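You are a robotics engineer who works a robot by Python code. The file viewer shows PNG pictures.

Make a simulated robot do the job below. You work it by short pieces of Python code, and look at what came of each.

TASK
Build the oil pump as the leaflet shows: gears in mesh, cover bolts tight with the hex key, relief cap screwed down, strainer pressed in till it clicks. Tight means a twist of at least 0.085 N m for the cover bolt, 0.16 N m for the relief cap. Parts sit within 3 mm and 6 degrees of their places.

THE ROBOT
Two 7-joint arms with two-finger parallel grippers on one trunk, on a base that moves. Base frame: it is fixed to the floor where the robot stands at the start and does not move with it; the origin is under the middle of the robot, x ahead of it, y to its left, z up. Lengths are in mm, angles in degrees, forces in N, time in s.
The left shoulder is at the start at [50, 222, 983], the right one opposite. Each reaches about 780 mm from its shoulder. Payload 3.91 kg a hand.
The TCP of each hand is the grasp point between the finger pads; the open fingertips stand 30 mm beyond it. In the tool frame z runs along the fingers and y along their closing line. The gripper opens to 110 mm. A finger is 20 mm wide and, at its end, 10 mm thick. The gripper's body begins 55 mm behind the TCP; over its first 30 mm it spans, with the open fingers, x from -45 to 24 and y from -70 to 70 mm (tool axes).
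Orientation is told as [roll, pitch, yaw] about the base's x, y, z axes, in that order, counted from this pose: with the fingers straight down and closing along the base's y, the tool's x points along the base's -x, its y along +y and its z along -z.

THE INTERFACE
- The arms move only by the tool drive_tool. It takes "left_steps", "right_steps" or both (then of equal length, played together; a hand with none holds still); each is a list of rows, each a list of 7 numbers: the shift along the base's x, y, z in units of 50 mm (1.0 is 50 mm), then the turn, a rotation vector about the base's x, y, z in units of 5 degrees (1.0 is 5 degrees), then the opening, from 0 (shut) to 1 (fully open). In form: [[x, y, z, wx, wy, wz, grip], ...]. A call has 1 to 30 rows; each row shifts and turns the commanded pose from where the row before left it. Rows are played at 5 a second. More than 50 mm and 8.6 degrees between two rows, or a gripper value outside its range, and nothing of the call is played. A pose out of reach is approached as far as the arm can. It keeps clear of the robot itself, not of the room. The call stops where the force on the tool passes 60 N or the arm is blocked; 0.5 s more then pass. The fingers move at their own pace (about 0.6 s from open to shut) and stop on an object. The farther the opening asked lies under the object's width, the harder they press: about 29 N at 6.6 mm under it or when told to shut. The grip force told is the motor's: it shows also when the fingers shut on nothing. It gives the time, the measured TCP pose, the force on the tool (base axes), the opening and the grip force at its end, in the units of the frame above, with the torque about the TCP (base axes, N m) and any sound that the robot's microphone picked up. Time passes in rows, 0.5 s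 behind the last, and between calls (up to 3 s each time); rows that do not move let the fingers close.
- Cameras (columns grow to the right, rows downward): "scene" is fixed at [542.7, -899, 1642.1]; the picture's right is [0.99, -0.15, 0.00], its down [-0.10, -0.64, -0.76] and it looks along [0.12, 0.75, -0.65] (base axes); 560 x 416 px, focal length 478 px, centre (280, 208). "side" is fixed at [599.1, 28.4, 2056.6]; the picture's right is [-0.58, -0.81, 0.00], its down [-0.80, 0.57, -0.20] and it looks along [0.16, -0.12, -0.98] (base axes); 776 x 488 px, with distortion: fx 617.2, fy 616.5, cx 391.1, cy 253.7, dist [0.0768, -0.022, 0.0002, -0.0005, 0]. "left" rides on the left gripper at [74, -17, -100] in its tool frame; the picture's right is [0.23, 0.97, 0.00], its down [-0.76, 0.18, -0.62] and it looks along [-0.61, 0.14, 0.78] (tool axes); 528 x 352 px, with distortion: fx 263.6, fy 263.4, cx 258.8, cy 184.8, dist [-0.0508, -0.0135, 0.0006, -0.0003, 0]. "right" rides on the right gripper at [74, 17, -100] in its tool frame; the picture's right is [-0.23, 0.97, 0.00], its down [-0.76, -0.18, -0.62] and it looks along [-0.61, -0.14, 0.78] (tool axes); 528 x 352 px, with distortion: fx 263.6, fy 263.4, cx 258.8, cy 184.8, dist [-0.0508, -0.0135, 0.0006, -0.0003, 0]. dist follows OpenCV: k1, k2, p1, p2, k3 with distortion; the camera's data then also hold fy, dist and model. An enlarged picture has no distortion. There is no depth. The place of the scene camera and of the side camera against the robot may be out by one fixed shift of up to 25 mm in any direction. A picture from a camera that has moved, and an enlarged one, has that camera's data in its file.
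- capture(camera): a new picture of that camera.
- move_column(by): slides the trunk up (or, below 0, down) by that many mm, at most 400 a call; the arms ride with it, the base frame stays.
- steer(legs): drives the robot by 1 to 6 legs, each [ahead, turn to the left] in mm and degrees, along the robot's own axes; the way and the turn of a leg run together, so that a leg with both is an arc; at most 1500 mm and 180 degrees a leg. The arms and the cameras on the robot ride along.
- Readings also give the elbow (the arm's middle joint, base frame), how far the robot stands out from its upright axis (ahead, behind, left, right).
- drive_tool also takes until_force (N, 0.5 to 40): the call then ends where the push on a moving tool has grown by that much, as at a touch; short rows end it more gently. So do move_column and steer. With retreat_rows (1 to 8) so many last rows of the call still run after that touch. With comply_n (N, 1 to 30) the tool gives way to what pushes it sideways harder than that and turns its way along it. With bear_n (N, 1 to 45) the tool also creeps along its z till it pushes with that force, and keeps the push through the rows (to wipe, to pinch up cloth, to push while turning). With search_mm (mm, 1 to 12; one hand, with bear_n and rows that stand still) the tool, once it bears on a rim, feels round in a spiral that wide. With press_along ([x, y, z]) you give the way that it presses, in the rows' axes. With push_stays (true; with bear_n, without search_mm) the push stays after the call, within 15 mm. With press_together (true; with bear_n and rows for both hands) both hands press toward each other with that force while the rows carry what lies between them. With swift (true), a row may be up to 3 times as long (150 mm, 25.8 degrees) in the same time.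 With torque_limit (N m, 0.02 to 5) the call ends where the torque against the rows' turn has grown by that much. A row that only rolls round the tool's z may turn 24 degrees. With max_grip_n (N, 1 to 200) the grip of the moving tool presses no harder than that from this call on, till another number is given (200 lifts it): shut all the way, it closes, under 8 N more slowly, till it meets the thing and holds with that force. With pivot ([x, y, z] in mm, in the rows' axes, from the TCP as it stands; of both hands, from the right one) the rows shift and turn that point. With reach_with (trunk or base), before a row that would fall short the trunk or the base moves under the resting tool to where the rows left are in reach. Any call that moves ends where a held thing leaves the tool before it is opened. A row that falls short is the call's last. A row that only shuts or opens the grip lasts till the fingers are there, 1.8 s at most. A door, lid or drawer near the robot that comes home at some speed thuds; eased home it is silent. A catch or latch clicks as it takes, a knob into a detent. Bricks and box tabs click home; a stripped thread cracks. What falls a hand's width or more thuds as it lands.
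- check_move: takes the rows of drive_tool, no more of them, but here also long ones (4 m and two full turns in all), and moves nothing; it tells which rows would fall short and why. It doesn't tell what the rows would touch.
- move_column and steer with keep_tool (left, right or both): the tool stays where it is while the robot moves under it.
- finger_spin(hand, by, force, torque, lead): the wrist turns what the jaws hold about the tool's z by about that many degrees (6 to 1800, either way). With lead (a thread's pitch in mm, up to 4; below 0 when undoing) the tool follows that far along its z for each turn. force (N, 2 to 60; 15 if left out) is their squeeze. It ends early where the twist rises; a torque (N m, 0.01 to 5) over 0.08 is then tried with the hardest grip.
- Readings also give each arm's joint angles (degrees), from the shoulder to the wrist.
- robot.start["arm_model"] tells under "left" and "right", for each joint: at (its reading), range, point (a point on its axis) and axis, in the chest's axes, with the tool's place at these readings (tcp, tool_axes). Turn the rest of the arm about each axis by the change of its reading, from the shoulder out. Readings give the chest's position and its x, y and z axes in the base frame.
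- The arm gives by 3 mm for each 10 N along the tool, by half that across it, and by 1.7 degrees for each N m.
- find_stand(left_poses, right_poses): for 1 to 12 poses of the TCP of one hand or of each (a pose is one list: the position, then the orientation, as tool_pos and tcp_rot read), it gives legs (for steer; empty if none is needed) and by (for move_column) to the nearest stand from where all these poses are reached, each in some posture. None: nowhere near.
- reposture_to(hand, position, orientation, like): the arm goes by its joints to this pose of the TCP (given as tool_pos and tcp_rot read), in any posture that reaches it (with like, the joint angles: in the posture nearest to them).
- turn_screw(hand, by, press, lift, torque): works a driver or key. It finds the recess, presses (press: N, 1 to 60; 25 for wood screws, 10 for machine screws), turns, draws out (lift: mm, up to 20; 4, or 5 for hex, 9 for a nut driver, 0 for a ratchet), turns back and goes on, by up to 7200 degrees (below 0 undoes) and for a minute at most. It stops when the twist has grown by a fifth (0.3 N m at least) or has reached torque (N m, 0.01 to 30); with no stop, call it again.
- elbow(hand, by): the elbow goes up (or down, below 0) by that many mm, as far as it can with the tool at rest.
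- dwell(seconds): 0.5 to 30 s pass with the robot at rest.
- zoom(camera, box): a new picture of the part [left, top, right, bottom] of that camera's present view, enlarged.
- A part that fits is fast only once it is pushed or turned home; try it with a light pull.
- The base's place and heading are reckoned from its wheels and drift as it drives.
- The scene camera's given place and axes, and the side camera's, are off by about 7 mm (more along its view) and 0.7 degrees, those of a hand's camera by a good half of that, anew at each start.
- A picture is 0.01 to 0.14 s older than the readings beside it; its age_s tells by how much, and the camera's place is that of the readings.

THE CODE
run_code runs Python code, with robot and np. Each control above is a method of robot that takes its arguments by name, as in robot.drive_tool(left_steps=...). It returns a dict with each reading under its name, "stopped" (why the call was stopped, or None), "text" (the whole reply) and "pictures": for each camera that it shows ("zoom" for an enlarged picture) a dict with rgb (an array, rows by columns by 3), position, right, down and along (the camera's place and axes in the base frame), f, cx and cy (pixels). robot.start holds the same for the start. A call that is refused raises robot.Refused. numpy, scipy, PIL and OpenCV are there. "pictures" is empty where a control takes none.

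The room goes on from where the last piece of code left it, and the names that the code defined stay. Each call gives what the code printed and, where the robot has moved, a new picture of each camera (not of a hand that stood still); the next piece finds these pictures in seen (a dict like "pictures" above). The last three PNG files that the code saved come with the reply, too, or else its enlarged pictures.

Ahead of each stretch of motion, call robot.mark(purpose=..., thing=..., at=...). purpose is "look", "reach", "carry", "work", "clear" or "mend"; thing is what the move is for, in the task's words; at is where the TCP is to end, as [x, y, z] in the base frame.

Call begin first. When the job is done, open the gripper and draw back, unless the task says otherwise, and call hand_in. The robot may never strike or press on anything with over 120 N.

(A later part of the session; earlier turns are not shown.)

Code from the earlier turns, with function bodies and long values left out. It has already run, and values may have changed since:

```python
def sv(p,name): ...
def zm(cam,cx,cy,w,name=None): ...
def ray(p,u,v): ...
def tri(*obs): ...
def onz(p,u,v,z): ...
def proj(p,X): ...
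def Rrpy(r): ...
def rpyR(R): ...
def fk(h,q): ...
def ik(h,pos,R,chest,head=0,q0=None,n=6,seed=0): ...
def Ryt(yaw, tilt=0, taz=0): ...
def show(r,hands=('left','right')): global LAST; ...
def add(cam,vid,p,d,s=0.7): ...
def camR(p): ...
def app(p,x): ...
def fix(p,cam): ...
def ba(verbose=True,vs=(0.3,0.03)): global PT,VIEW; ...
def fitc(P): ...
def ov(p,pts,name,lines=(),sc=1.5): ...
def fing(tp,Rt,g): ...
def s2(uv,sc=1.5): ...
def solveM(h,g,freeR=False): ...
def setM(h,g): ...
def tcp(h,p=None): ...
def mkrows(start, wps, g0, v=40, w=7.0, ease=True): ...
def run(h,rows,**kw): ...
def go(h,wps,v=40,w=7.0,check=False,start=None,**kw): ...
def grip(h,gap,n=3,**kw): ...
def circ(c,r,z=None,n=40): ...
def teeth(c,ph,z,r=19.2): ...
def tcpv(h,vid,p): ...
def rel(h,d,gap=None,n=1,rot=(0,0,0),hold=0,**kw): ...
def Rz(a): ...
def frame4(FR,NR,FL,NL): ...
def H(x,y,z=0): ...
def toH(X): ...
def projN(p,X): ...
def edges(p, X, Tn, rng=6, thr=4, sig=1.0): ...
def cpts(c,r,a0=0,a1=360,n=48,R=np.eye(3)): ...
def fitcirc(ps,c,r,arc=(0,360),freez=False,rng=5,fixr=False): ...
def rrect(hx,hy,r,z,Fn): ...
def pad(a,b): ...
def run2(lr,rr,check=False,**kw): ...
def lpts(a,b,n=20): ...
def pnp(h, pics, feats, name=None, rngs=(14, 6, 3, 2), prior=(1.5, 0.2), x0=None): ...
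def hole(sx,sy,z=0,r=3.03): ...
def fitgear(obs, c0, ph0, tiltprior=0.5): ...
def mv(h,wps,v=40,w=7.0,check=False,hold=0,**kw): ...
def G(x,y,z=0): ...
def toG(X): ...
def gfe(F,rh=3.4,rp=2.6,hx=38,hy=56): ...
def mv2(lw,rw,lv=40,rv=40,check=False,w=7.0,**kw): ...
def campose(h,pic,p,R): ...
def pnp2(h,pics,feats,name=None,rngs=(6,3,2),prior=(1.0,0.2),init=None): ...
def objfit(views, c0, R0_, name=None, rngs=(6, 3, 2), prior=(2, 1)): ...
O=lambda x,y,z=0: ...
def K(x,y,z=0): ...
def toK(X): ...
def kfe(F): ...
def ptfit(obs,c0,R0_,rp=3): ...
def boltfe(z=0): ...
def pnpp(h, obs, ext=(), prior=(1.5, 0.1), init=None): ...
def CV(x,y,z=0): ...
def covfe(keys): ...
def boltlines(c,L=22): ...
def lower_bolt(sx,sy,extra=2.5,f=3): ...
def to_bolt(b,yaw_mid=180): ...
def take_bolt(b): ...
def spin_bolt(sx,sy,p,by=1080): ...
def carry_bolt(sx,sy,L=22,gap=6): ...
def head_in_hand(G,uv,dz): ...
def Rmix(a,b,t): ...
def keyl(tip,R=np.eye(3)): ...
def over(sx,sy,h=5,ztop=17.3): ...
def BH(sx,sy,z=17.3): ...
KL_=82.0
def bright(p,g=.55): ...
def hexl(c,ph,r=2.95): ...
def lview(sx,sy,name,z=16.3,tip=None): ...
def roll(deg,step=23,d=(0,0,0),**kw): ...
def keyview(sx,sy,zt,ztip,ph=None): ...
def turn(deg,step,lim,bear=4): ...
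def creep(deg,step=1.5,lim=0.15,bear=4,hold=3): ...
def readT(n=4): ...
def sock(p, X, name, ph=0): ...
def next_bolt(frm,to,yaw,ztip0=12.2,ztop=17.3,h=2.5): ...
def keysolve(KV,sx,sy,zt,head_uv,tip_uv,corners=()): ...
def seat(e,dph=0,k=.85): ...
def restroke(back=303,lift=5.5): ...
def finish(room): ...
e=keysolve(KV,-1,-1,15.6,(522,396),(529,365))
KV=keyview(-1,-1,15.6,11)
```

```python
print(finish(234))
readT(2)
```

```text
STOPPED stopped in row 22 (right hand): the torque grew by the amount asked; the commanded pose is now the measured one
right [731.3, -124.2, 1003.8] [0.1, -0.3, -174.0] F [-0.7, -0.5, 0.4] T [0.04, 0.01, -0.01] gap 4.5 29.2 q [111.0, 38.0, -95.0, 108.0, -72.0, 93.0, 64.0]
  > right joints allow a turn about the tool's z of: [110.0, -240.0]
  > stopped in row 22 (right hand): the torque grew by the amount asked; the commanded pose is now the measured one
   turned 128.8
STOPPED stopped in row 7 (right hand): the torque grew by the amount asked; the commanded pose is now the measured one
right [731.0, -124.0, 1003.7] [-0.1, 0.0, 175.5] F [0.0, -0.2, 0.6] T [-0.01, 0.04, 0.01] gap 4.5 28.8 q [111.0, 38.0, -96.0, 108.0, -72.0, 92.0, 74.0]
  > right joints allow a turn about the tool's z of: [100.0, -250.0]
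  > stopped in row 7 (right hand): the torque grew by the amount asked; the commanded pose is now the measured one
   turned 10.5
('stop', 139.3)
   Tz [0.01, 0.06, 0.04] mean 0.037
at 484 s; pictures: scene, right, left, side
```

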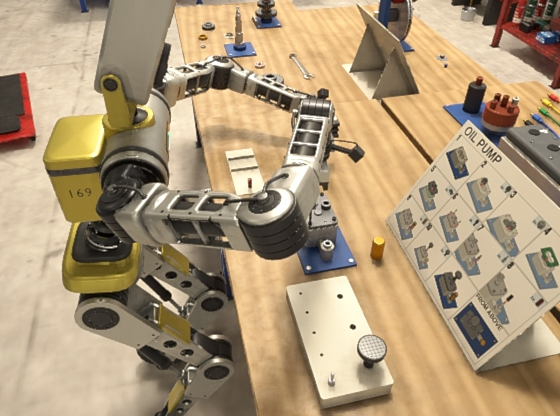

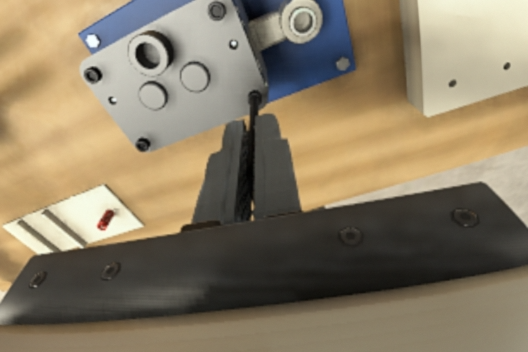

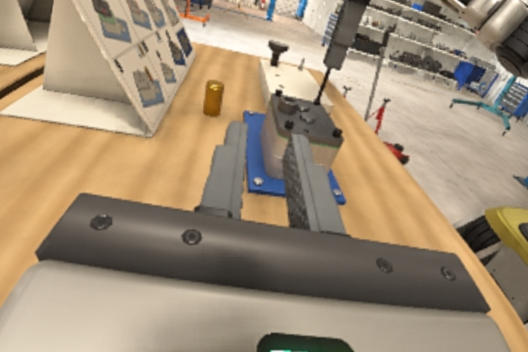

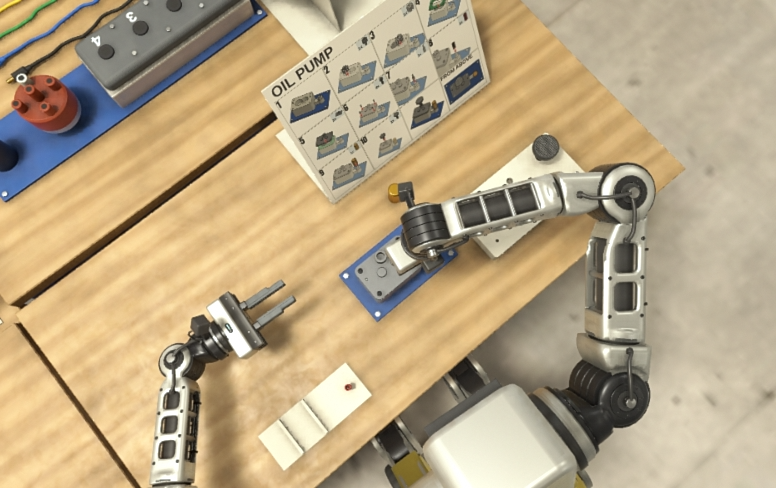

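```python
creep(2,1,lim=0.15,hold=1); readT(3)
```

```text
right [730.8, -124.0, 1003.7] [0.0, 0.1, 173.9] F [-0.6, -0.7, 5.0] T [-0.05, 0.06, 0.12] gap 4.5 29.4 q [112.0, 38.0, -96.0, 108.0, -72.0, 92.0, 76.0]
  > right joints allow a turn about the tool's z of: [100.0, -250.0]
   turned 1.6
   Tz [0.12, 0.1, 0.08, 0.06] mean 0.09
at 486 s; pictures: scene, left, side
```

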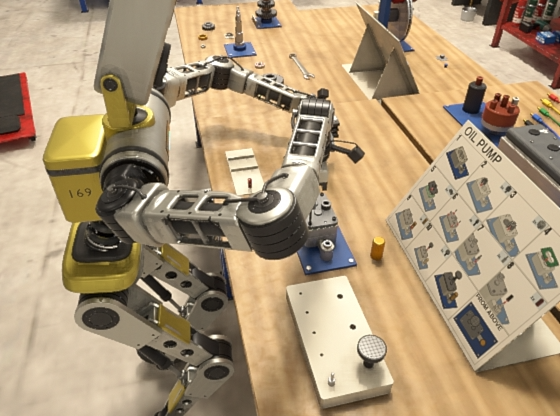

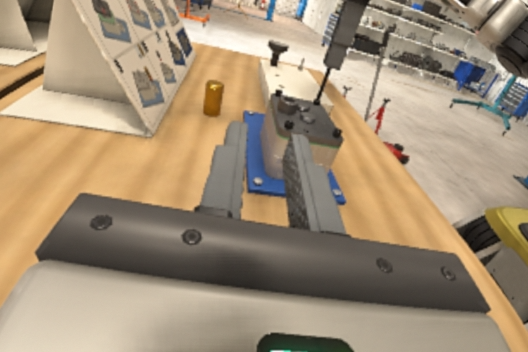

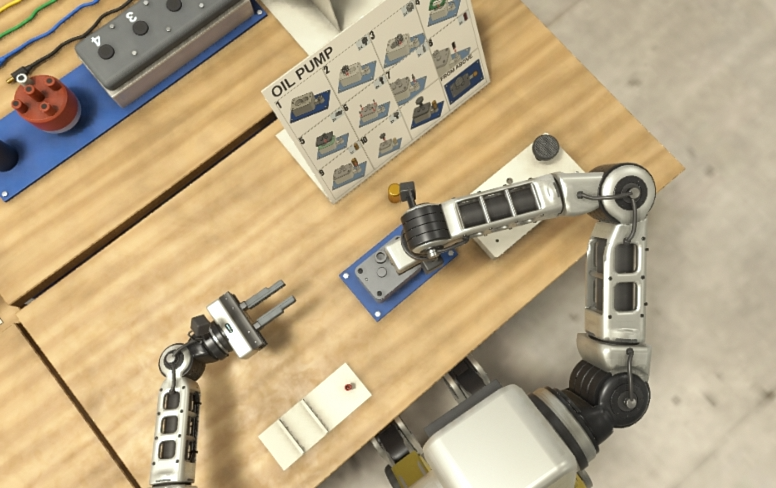

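```python
creep(4,1,lim=0.15,hold=1); readT(3)
```

```text
right [731.0, -123.9, 1003.7] [-0.1, 0.0, 170.0] F [0.0, -0.1, 3.6] T [-0.03, 0.01, 0.17] gap 4.5 28.7 q [112.0, 38.0, -96.0, 108.0, -72.0, 92.0, 80.0]
  > right joints allow a turn about the tool's z of: [110.0, -250.0]
   turned 3.9
   Tz [0.17, 0.1, 0.1, 0.11] mean 0.12
at 489 s; pictures: scene, right, side
```

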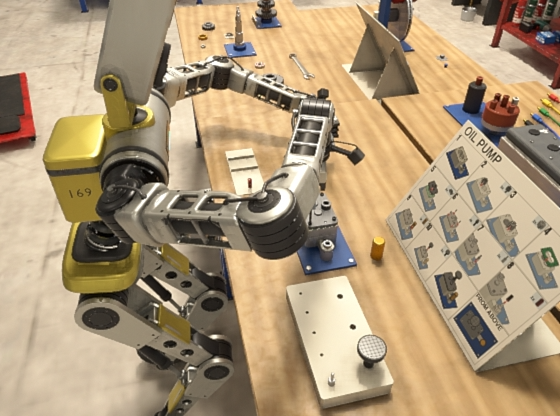

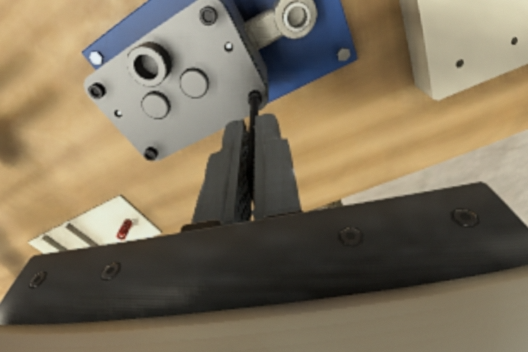

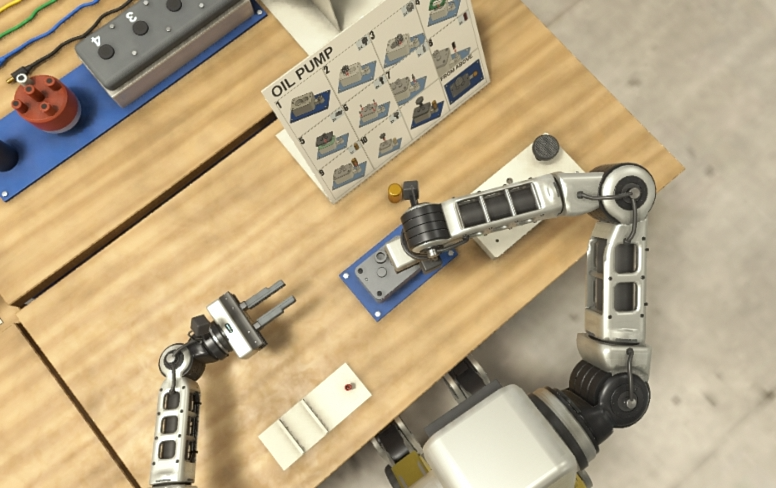

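```python
r=next_bolt((-1,-1),(1,-1),31,h=4.5)
KV=keyview(1,-1,17.3,19.3)
```

```text
right [787.4, -119.4, 1019.9] [0.2, 0.0, 30.8] F [0.1, -0.1, 0.3] T [-0.02, 0.02, -0.01] gap 4.5 29.4 q [103.0, 32.0, -84.0, 92.0, -78.0, 102.0, -148.0]
  > right joints allow a turn about the tool's z of: [340.0, -20.0]
right [788.0, -120.5, 1012.2] [0.2, 0.0, 30.5] F [0.6, -0.2, 0.4] T [0.04, 0.0, 0.0] gap 4.5 28.6 q [102.0, 32.0, -84.0, 93.0, -79.0, 101.0, -148.0]
  > right joints allow a turn about the tool's z of: [340.0, -20.0]
at 496 s; pictures: scene, right, left, side, a.png, b.png
```

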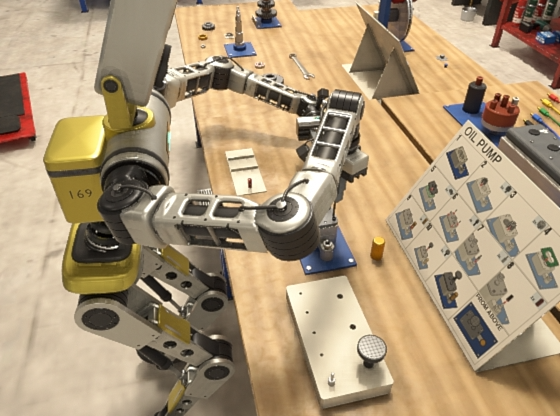

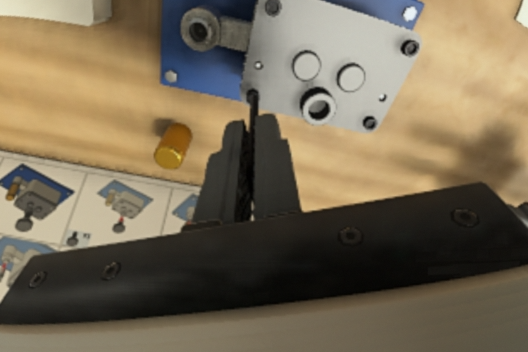

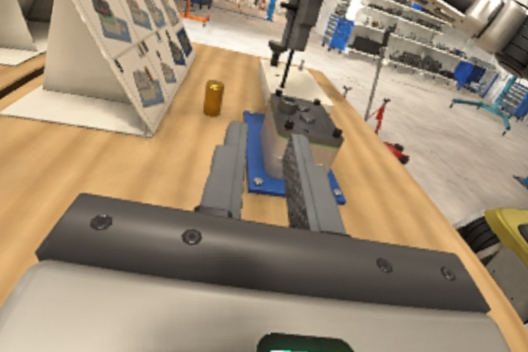

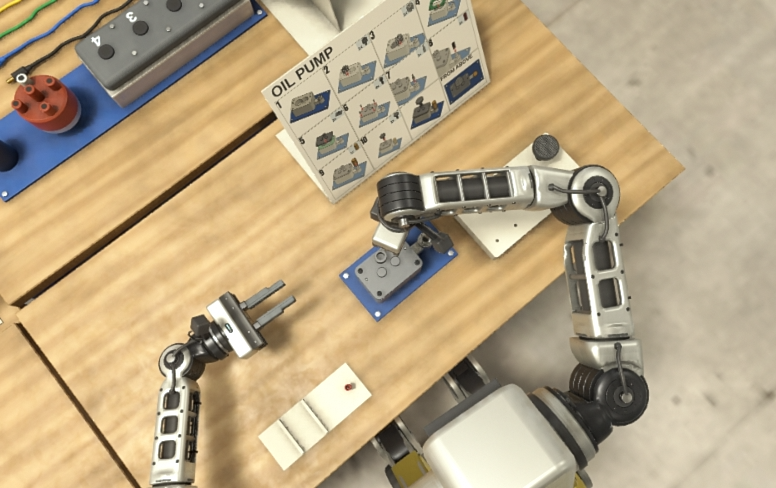

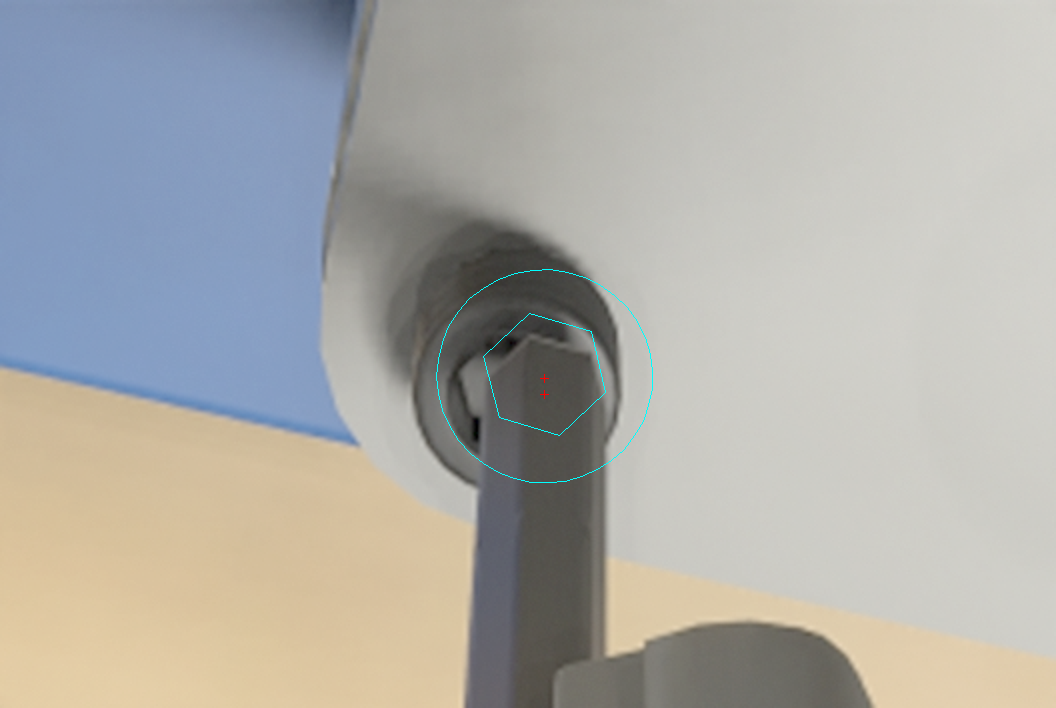

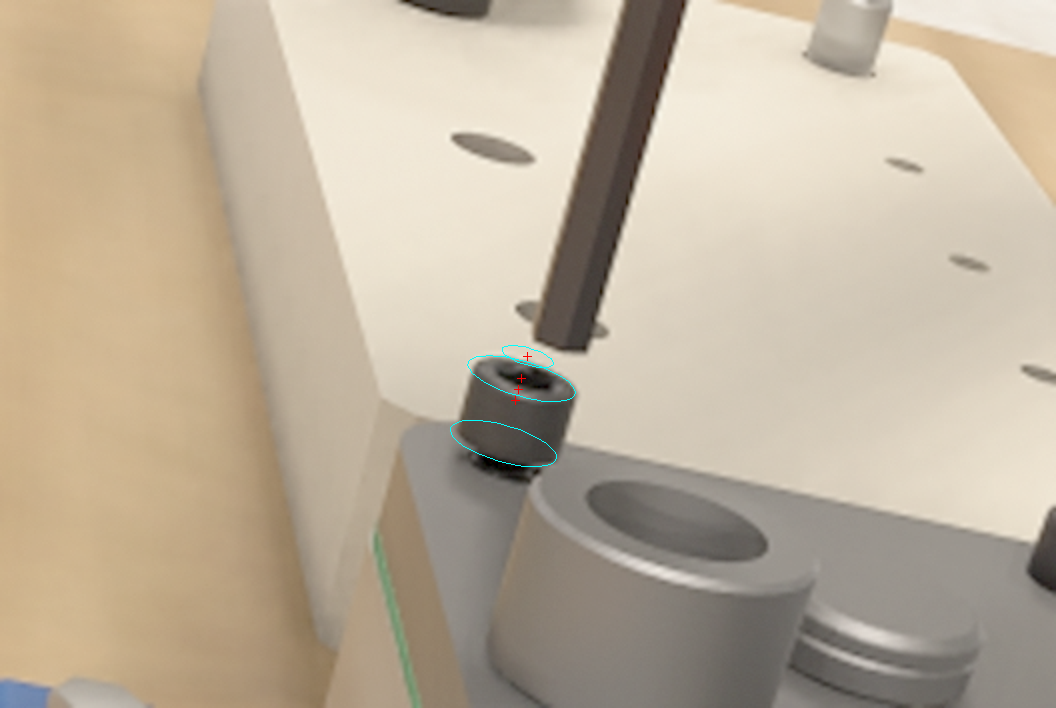

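```python
e=keysolve(KV,1,-1,17.3,(517,392),(562,341))
```

```text
tip-head [-2.17  0.75  4.34] res [-0.4  0.7 -1.4 -0.9]
at 496 s; pictures: none, as the robot has not moved
```

```python
robot.mark(purpose='work',thing='cover bolt',at=list(BH(1,-1,13)+[0,0,KL_]))
r=seat(e,0.3,k=.9)
KV=keyview(1,-1,17.3,13.1)
```

```text
STOPPED stopped in row 9 (right hand): the force on the tool changed by as much as was asked; the commanded pose now lies on the row's line, as far along as the tool got
right [790.1, -122.7, 1006.6] [0.2, -0.1, 31.1] F [0.4, -0.6, 0.9] T [-0.02, -0.01, 0.01] gap 4.5 29.0 q [101.0, 32.0, -84.0, 93.0, -80.0, 101.0, -149.0]
  > right joints allow a turn about the tool's z of: [340.0, -20.0]
  > stopped in row 9 (right hand): the force on the tool changed by as much as was asked; the commanded pose now lies on the row's line, as far along as the tool got
at 498 s; pictures: scene, right, left, side, a.png, b.png
```

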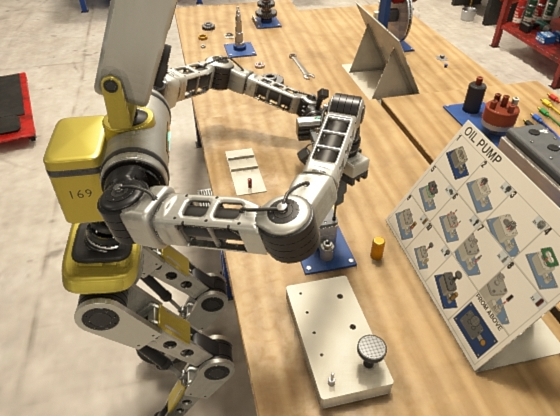

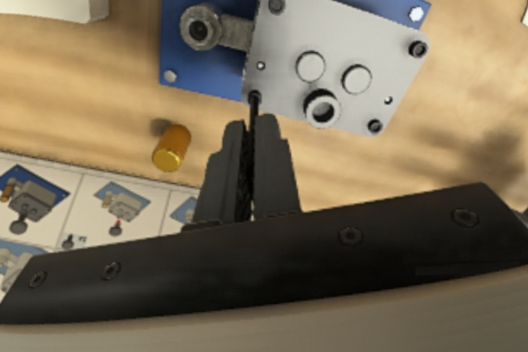

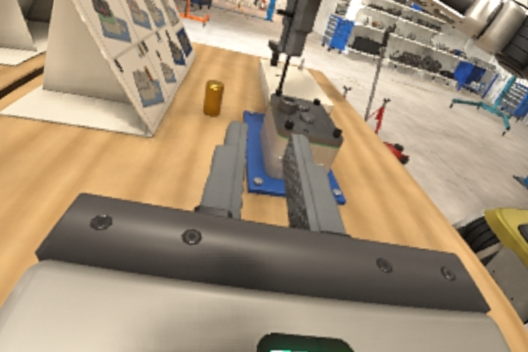

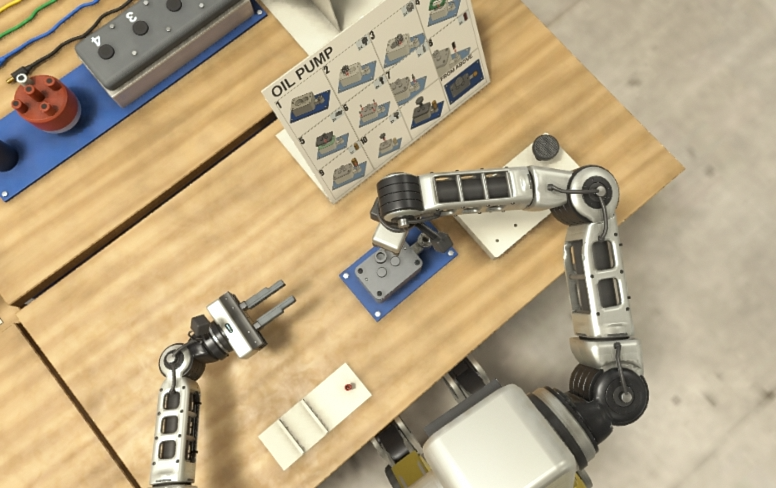

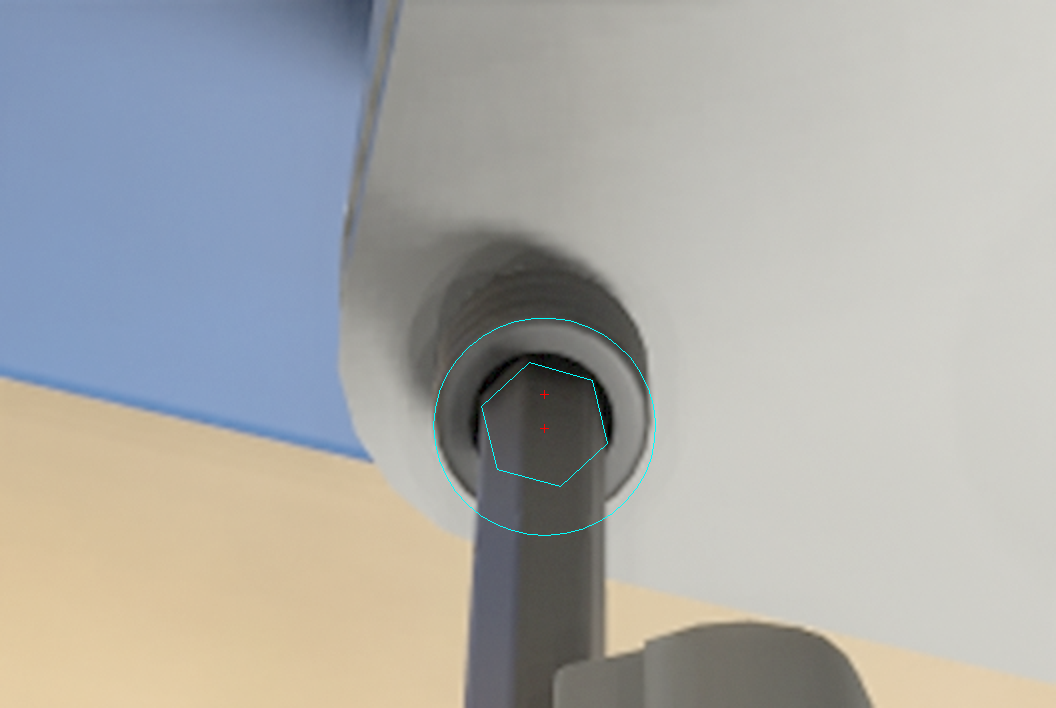

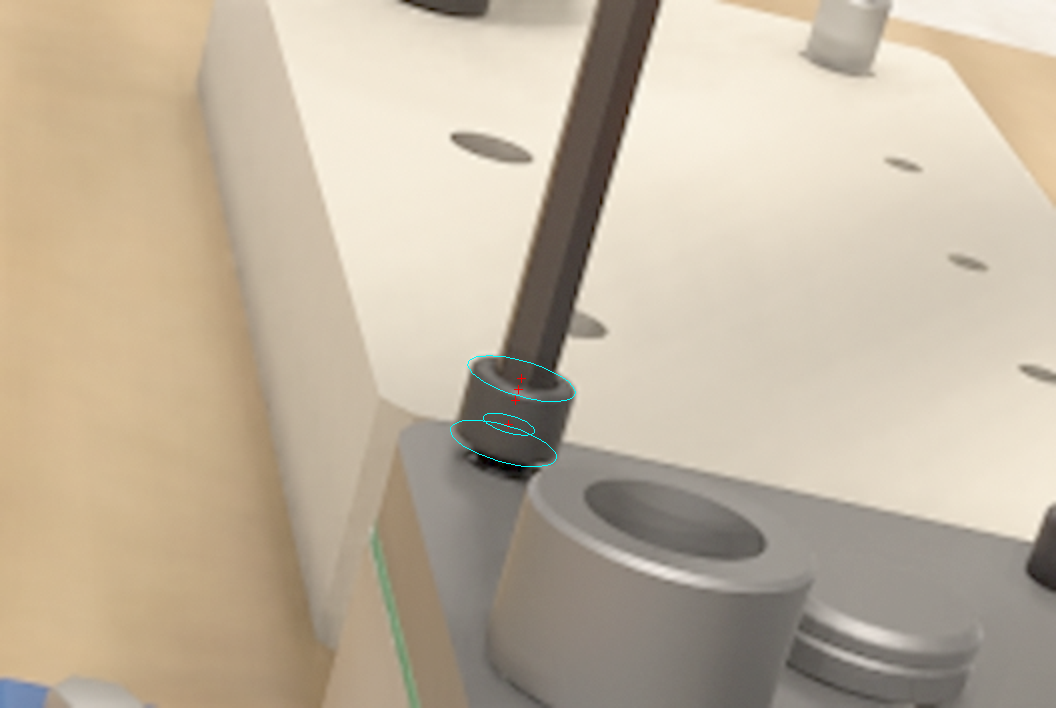

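```python
r=turn(315,15,0.08)
if not r['stopped']:
    restroke(303,7)
    KV=keyview(1,-1,16.45,18.4)
```

```text
right [789.0, -120.7, 1005.1] [0.3, -0.3, 75.7] F [-1.7, -0.9, 4.1] T [-0.06, 0.03, 0.03] gap 4.5 29.5 q [112.0, 32.0, -100.0, 93.0, -71.0, 91.0, 164.0]
  > right joints allow a turn about the tool's z of: [10.0, -340.0]
   turned 315.4
right [789.7, -119.9, 1009.7] [0.2, 0.1, 18.8] F [0.5, -0.6, -0.8] T [-0.03, 0.0, -0.03] gap 4.5 28.8 q [100.0, 32.0, -83.0, 92.0, -80.0, 102.0, -136.0]
  > right joints allow a turn about the tool's z of: [330.0, -30.0]
at 507 s; pictures: scene, right, side, a.png, b.png
```

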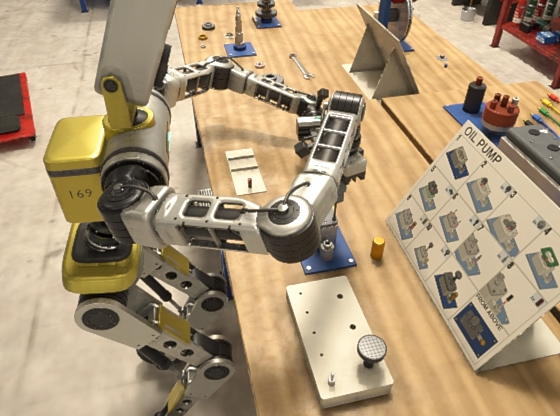

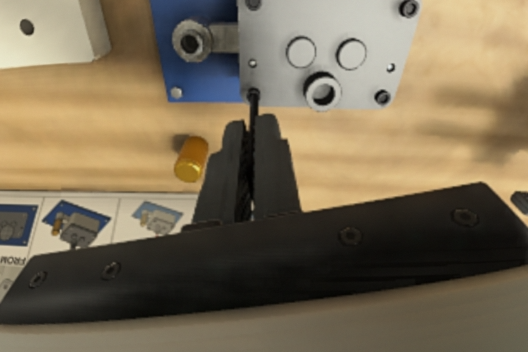

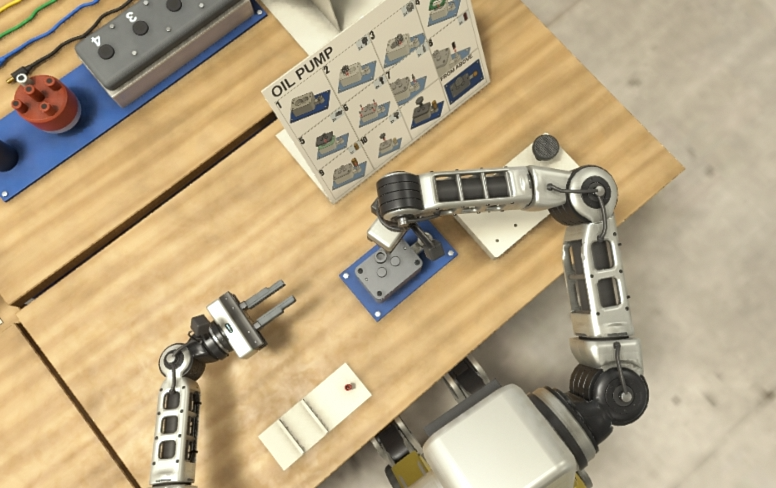

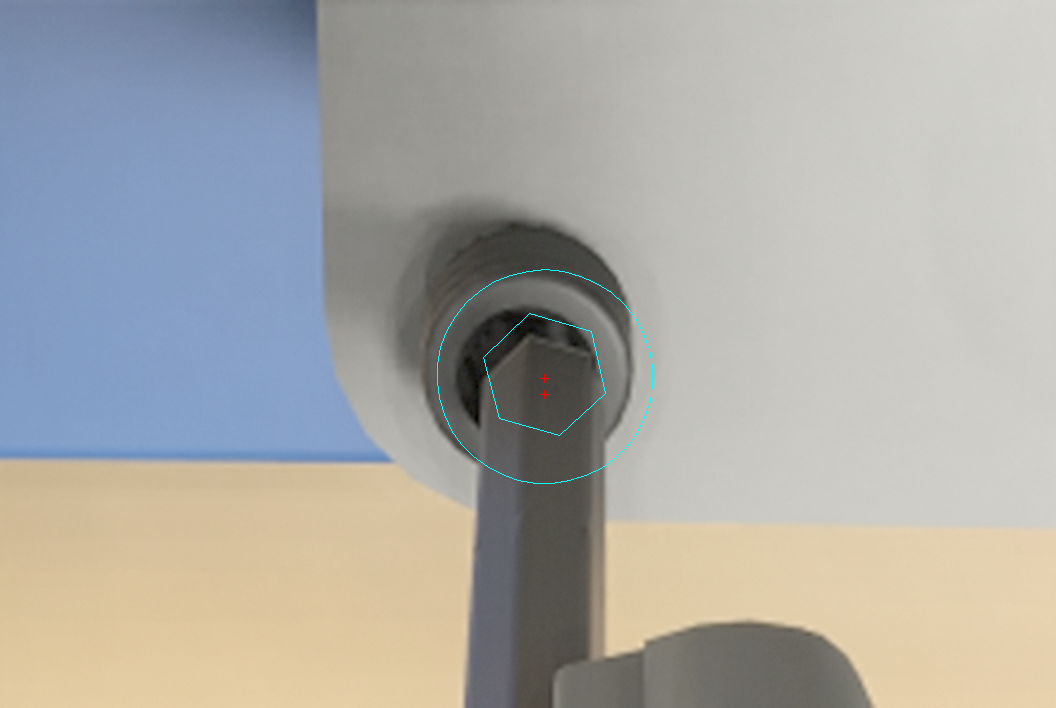

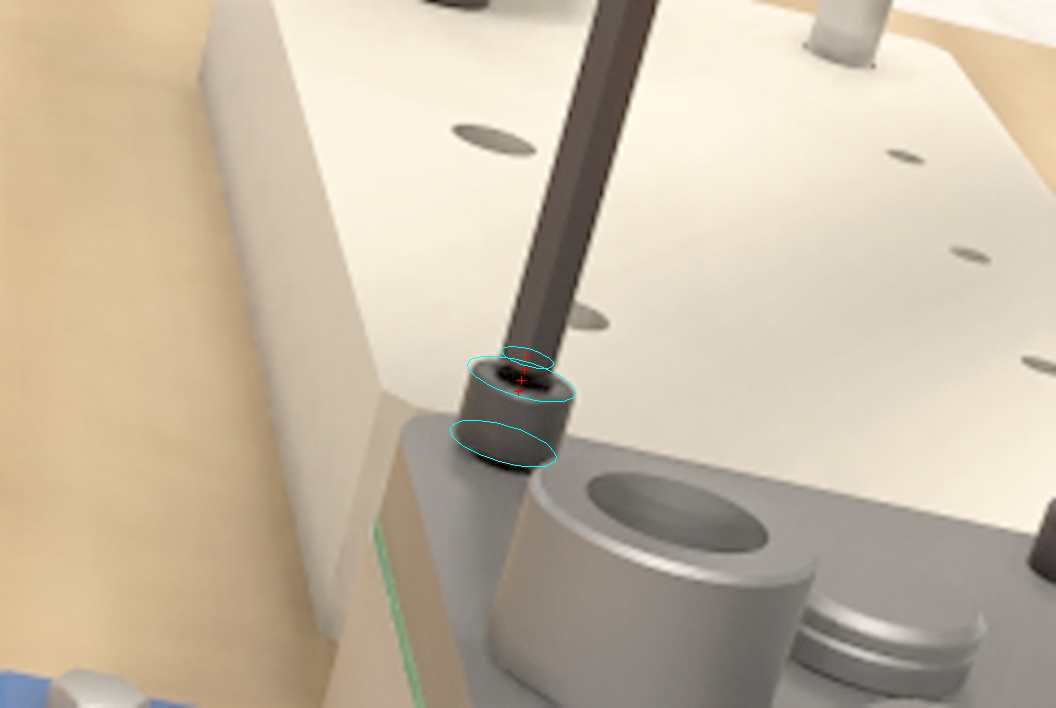

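```python
e=keysolve(KV,1,-1,16.45,(527,376),(529,363))
r=seat(e)
KV=keyview(1,-1,16.45,12.2)
```

```text
tip-head [-0.14  0.81  1.76] res [-0.  0. -0. -0.]
right [789.5, -121.2, 1004.6] [0.2, -0.2, 19.2] F [-1.0, 0.6, 4.9] T [0.03, 0.05, 0.05] gap 4.5 28.8 q [100.0, 32.0, -83.0, 93.0, -81.0, 102.0, -137.0]
  > right joints allow a turn about the tool's z of: [310.0, -30.0]
at 509 s; pictures: scene, right, left, side, a.png, b.png
```

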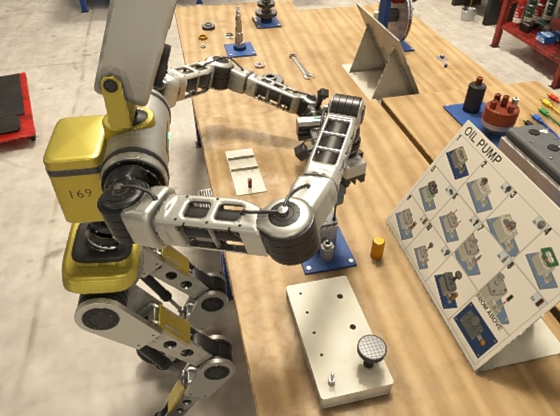

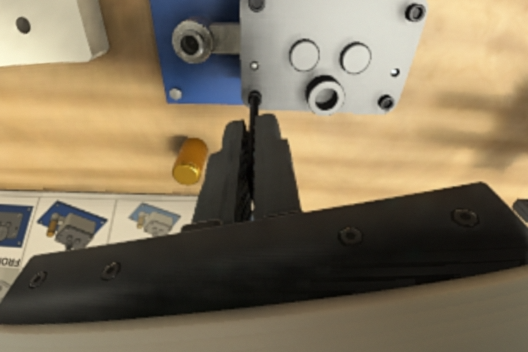

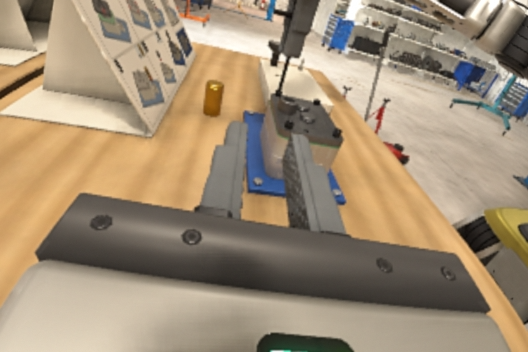

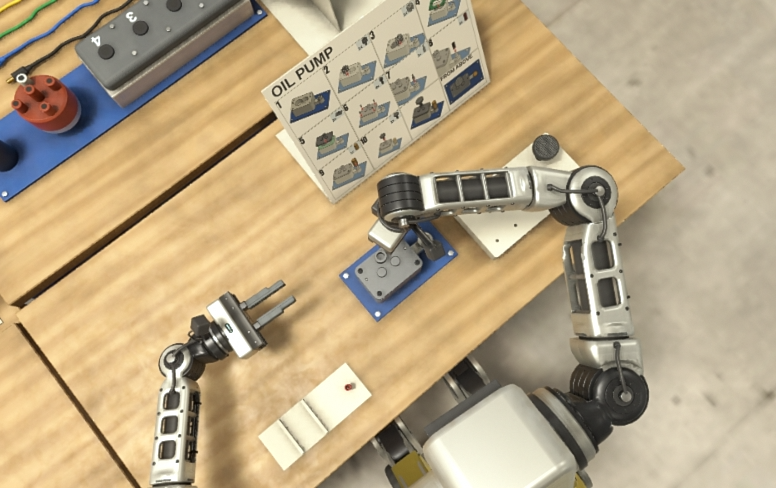

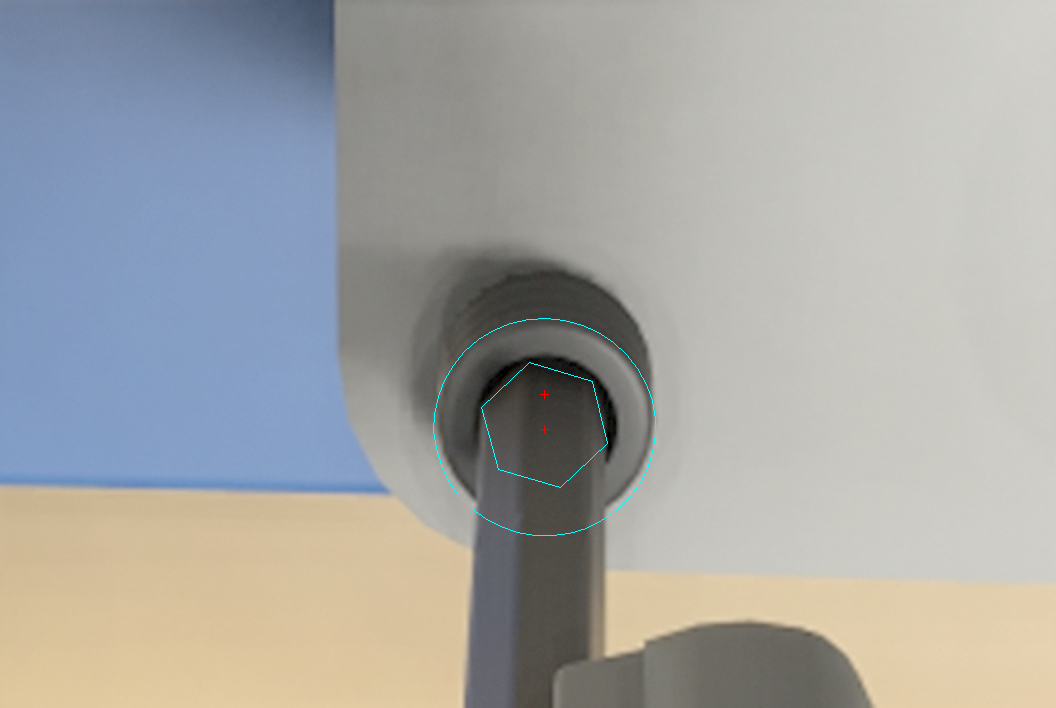

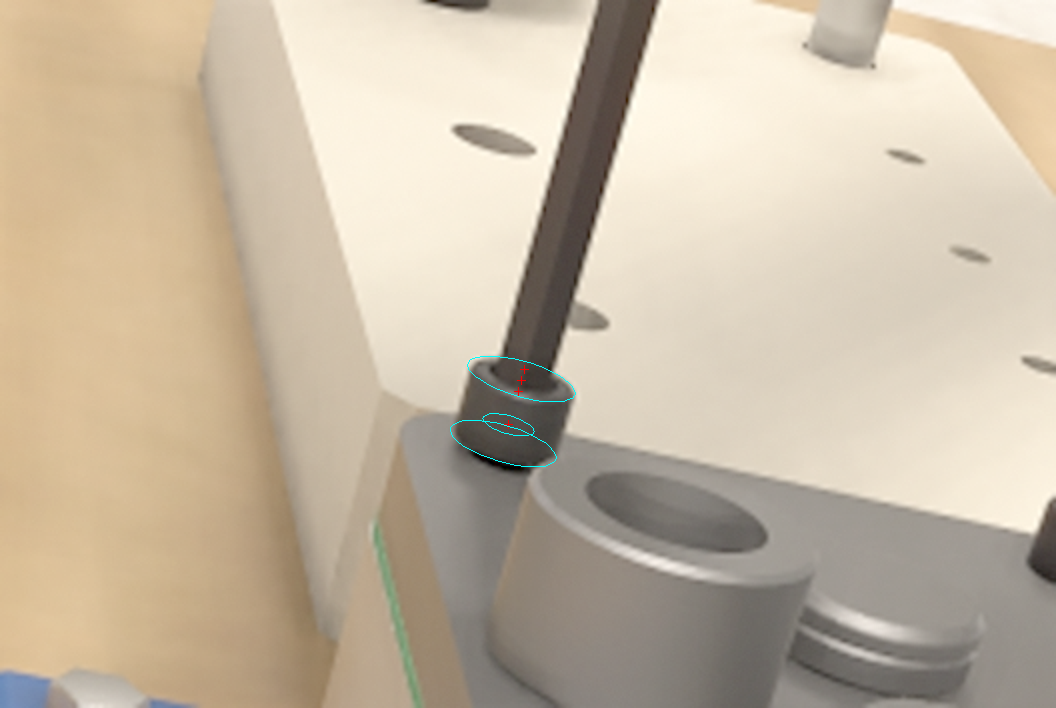

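```python
r=turn(300,12,0.08)
if not r['stopped']:
    restroke(243,7)
    KV=keyview(1,-1,15.6,17.5)
```

```text
right [789.8, -120.7, 1004.9] [0.2, -0.3, 79.2] F [0.2, 1.1, 3.3] T [0.06, 0.02, 0.0] gap 4.5 29.3 q [109.0, 32.0, -96.0, 93.0, -73.0, 93.0, 162.0]
  > right joints allow a turn about the tool's z of: [10.0, -330.0]
   turned 300.0
right [789.8, -121.0, 1009.3] [0.3, 0.0, -38.0] F [0.0, -0.1, -0.3] T [0.0, -0.01, 0.05] gap 4.5 29.1 q [100.0, 32.0, -82.0, 93.0, -81.0, 102.0, -79.0]
  > right joints allow a turn about the tool's z of: [270.0, -90.0]
at 517 s; pictures: scene, right, side, a.png, b.png
```

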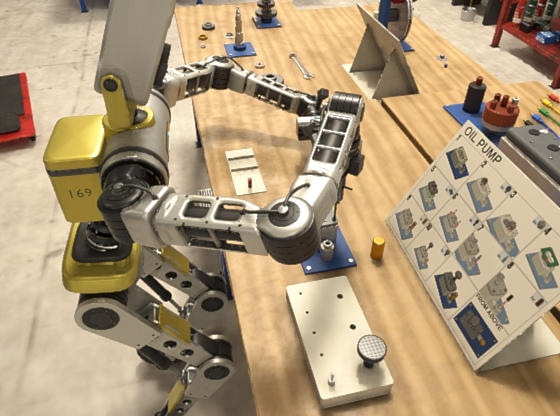

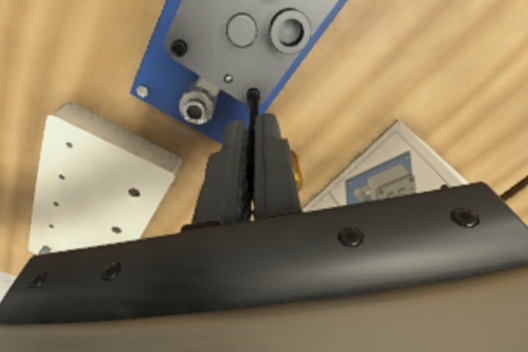

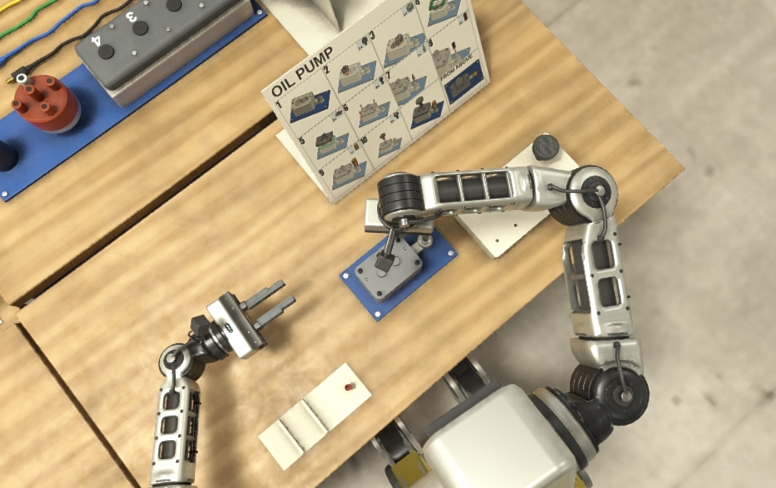

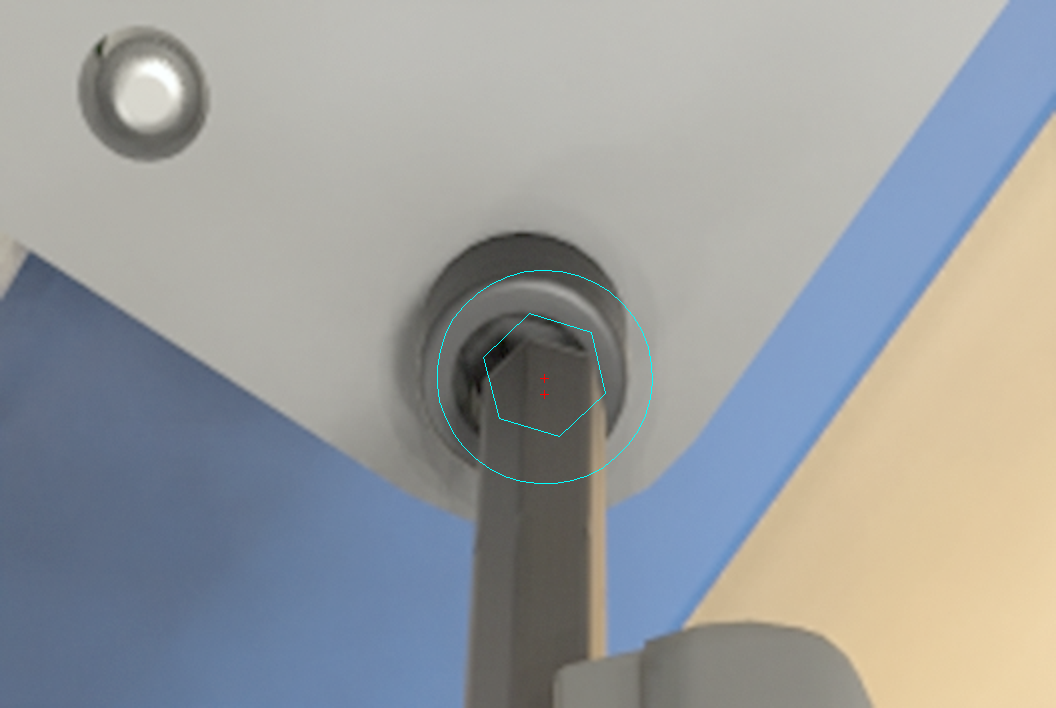

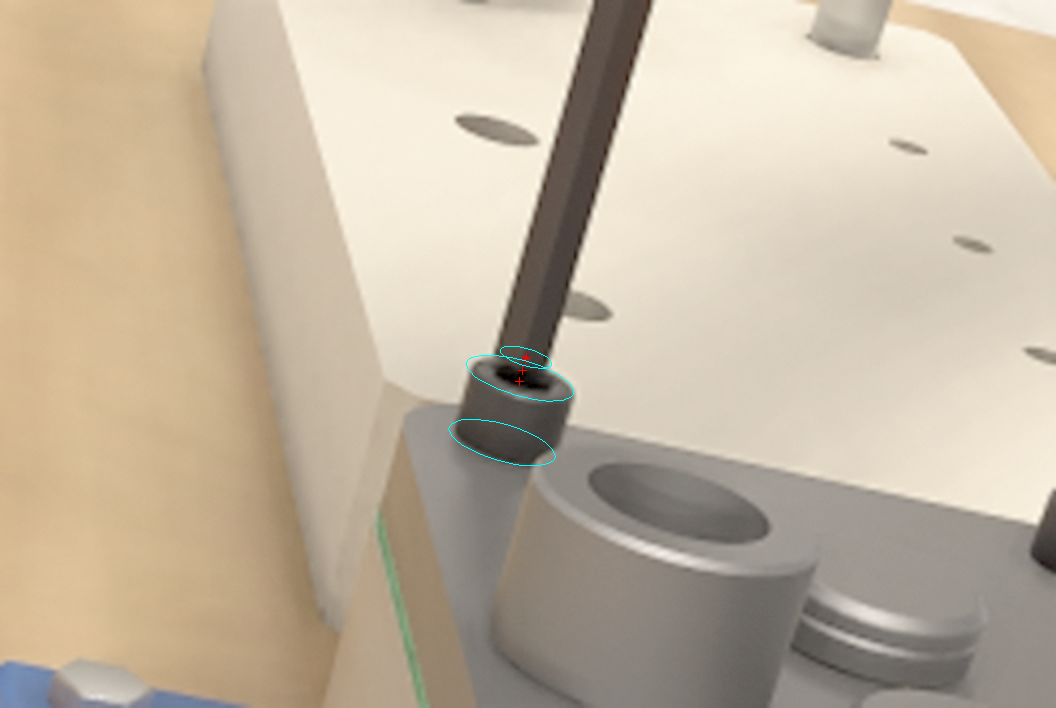

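```python
e=keysolve(KV,1,-1,15.6,(524,379),(522,360))
r=seat(e)
KV=keyview(1,-1,15.6,11.4)
```

```text
tip-head [0.55 0.8  1.86] res [ 0.3  0.3 -0.7 -0.4]
right [788.9, -122.5, 1003.4] [0.2, 0.0, -38.2] F [-1.7, 0.2, 4.7] T [0.05, 0.15, 0.01] gap 4.5 28.5 q [99.0, 32.0, -82.0, 94.0, -82.0, 102.0, -79.0]
  > right joints allow a turn about the tool's z of: [250.0, -90.0]
at 519 s; pictures: scene, right, left, side, a.png, b.png
```

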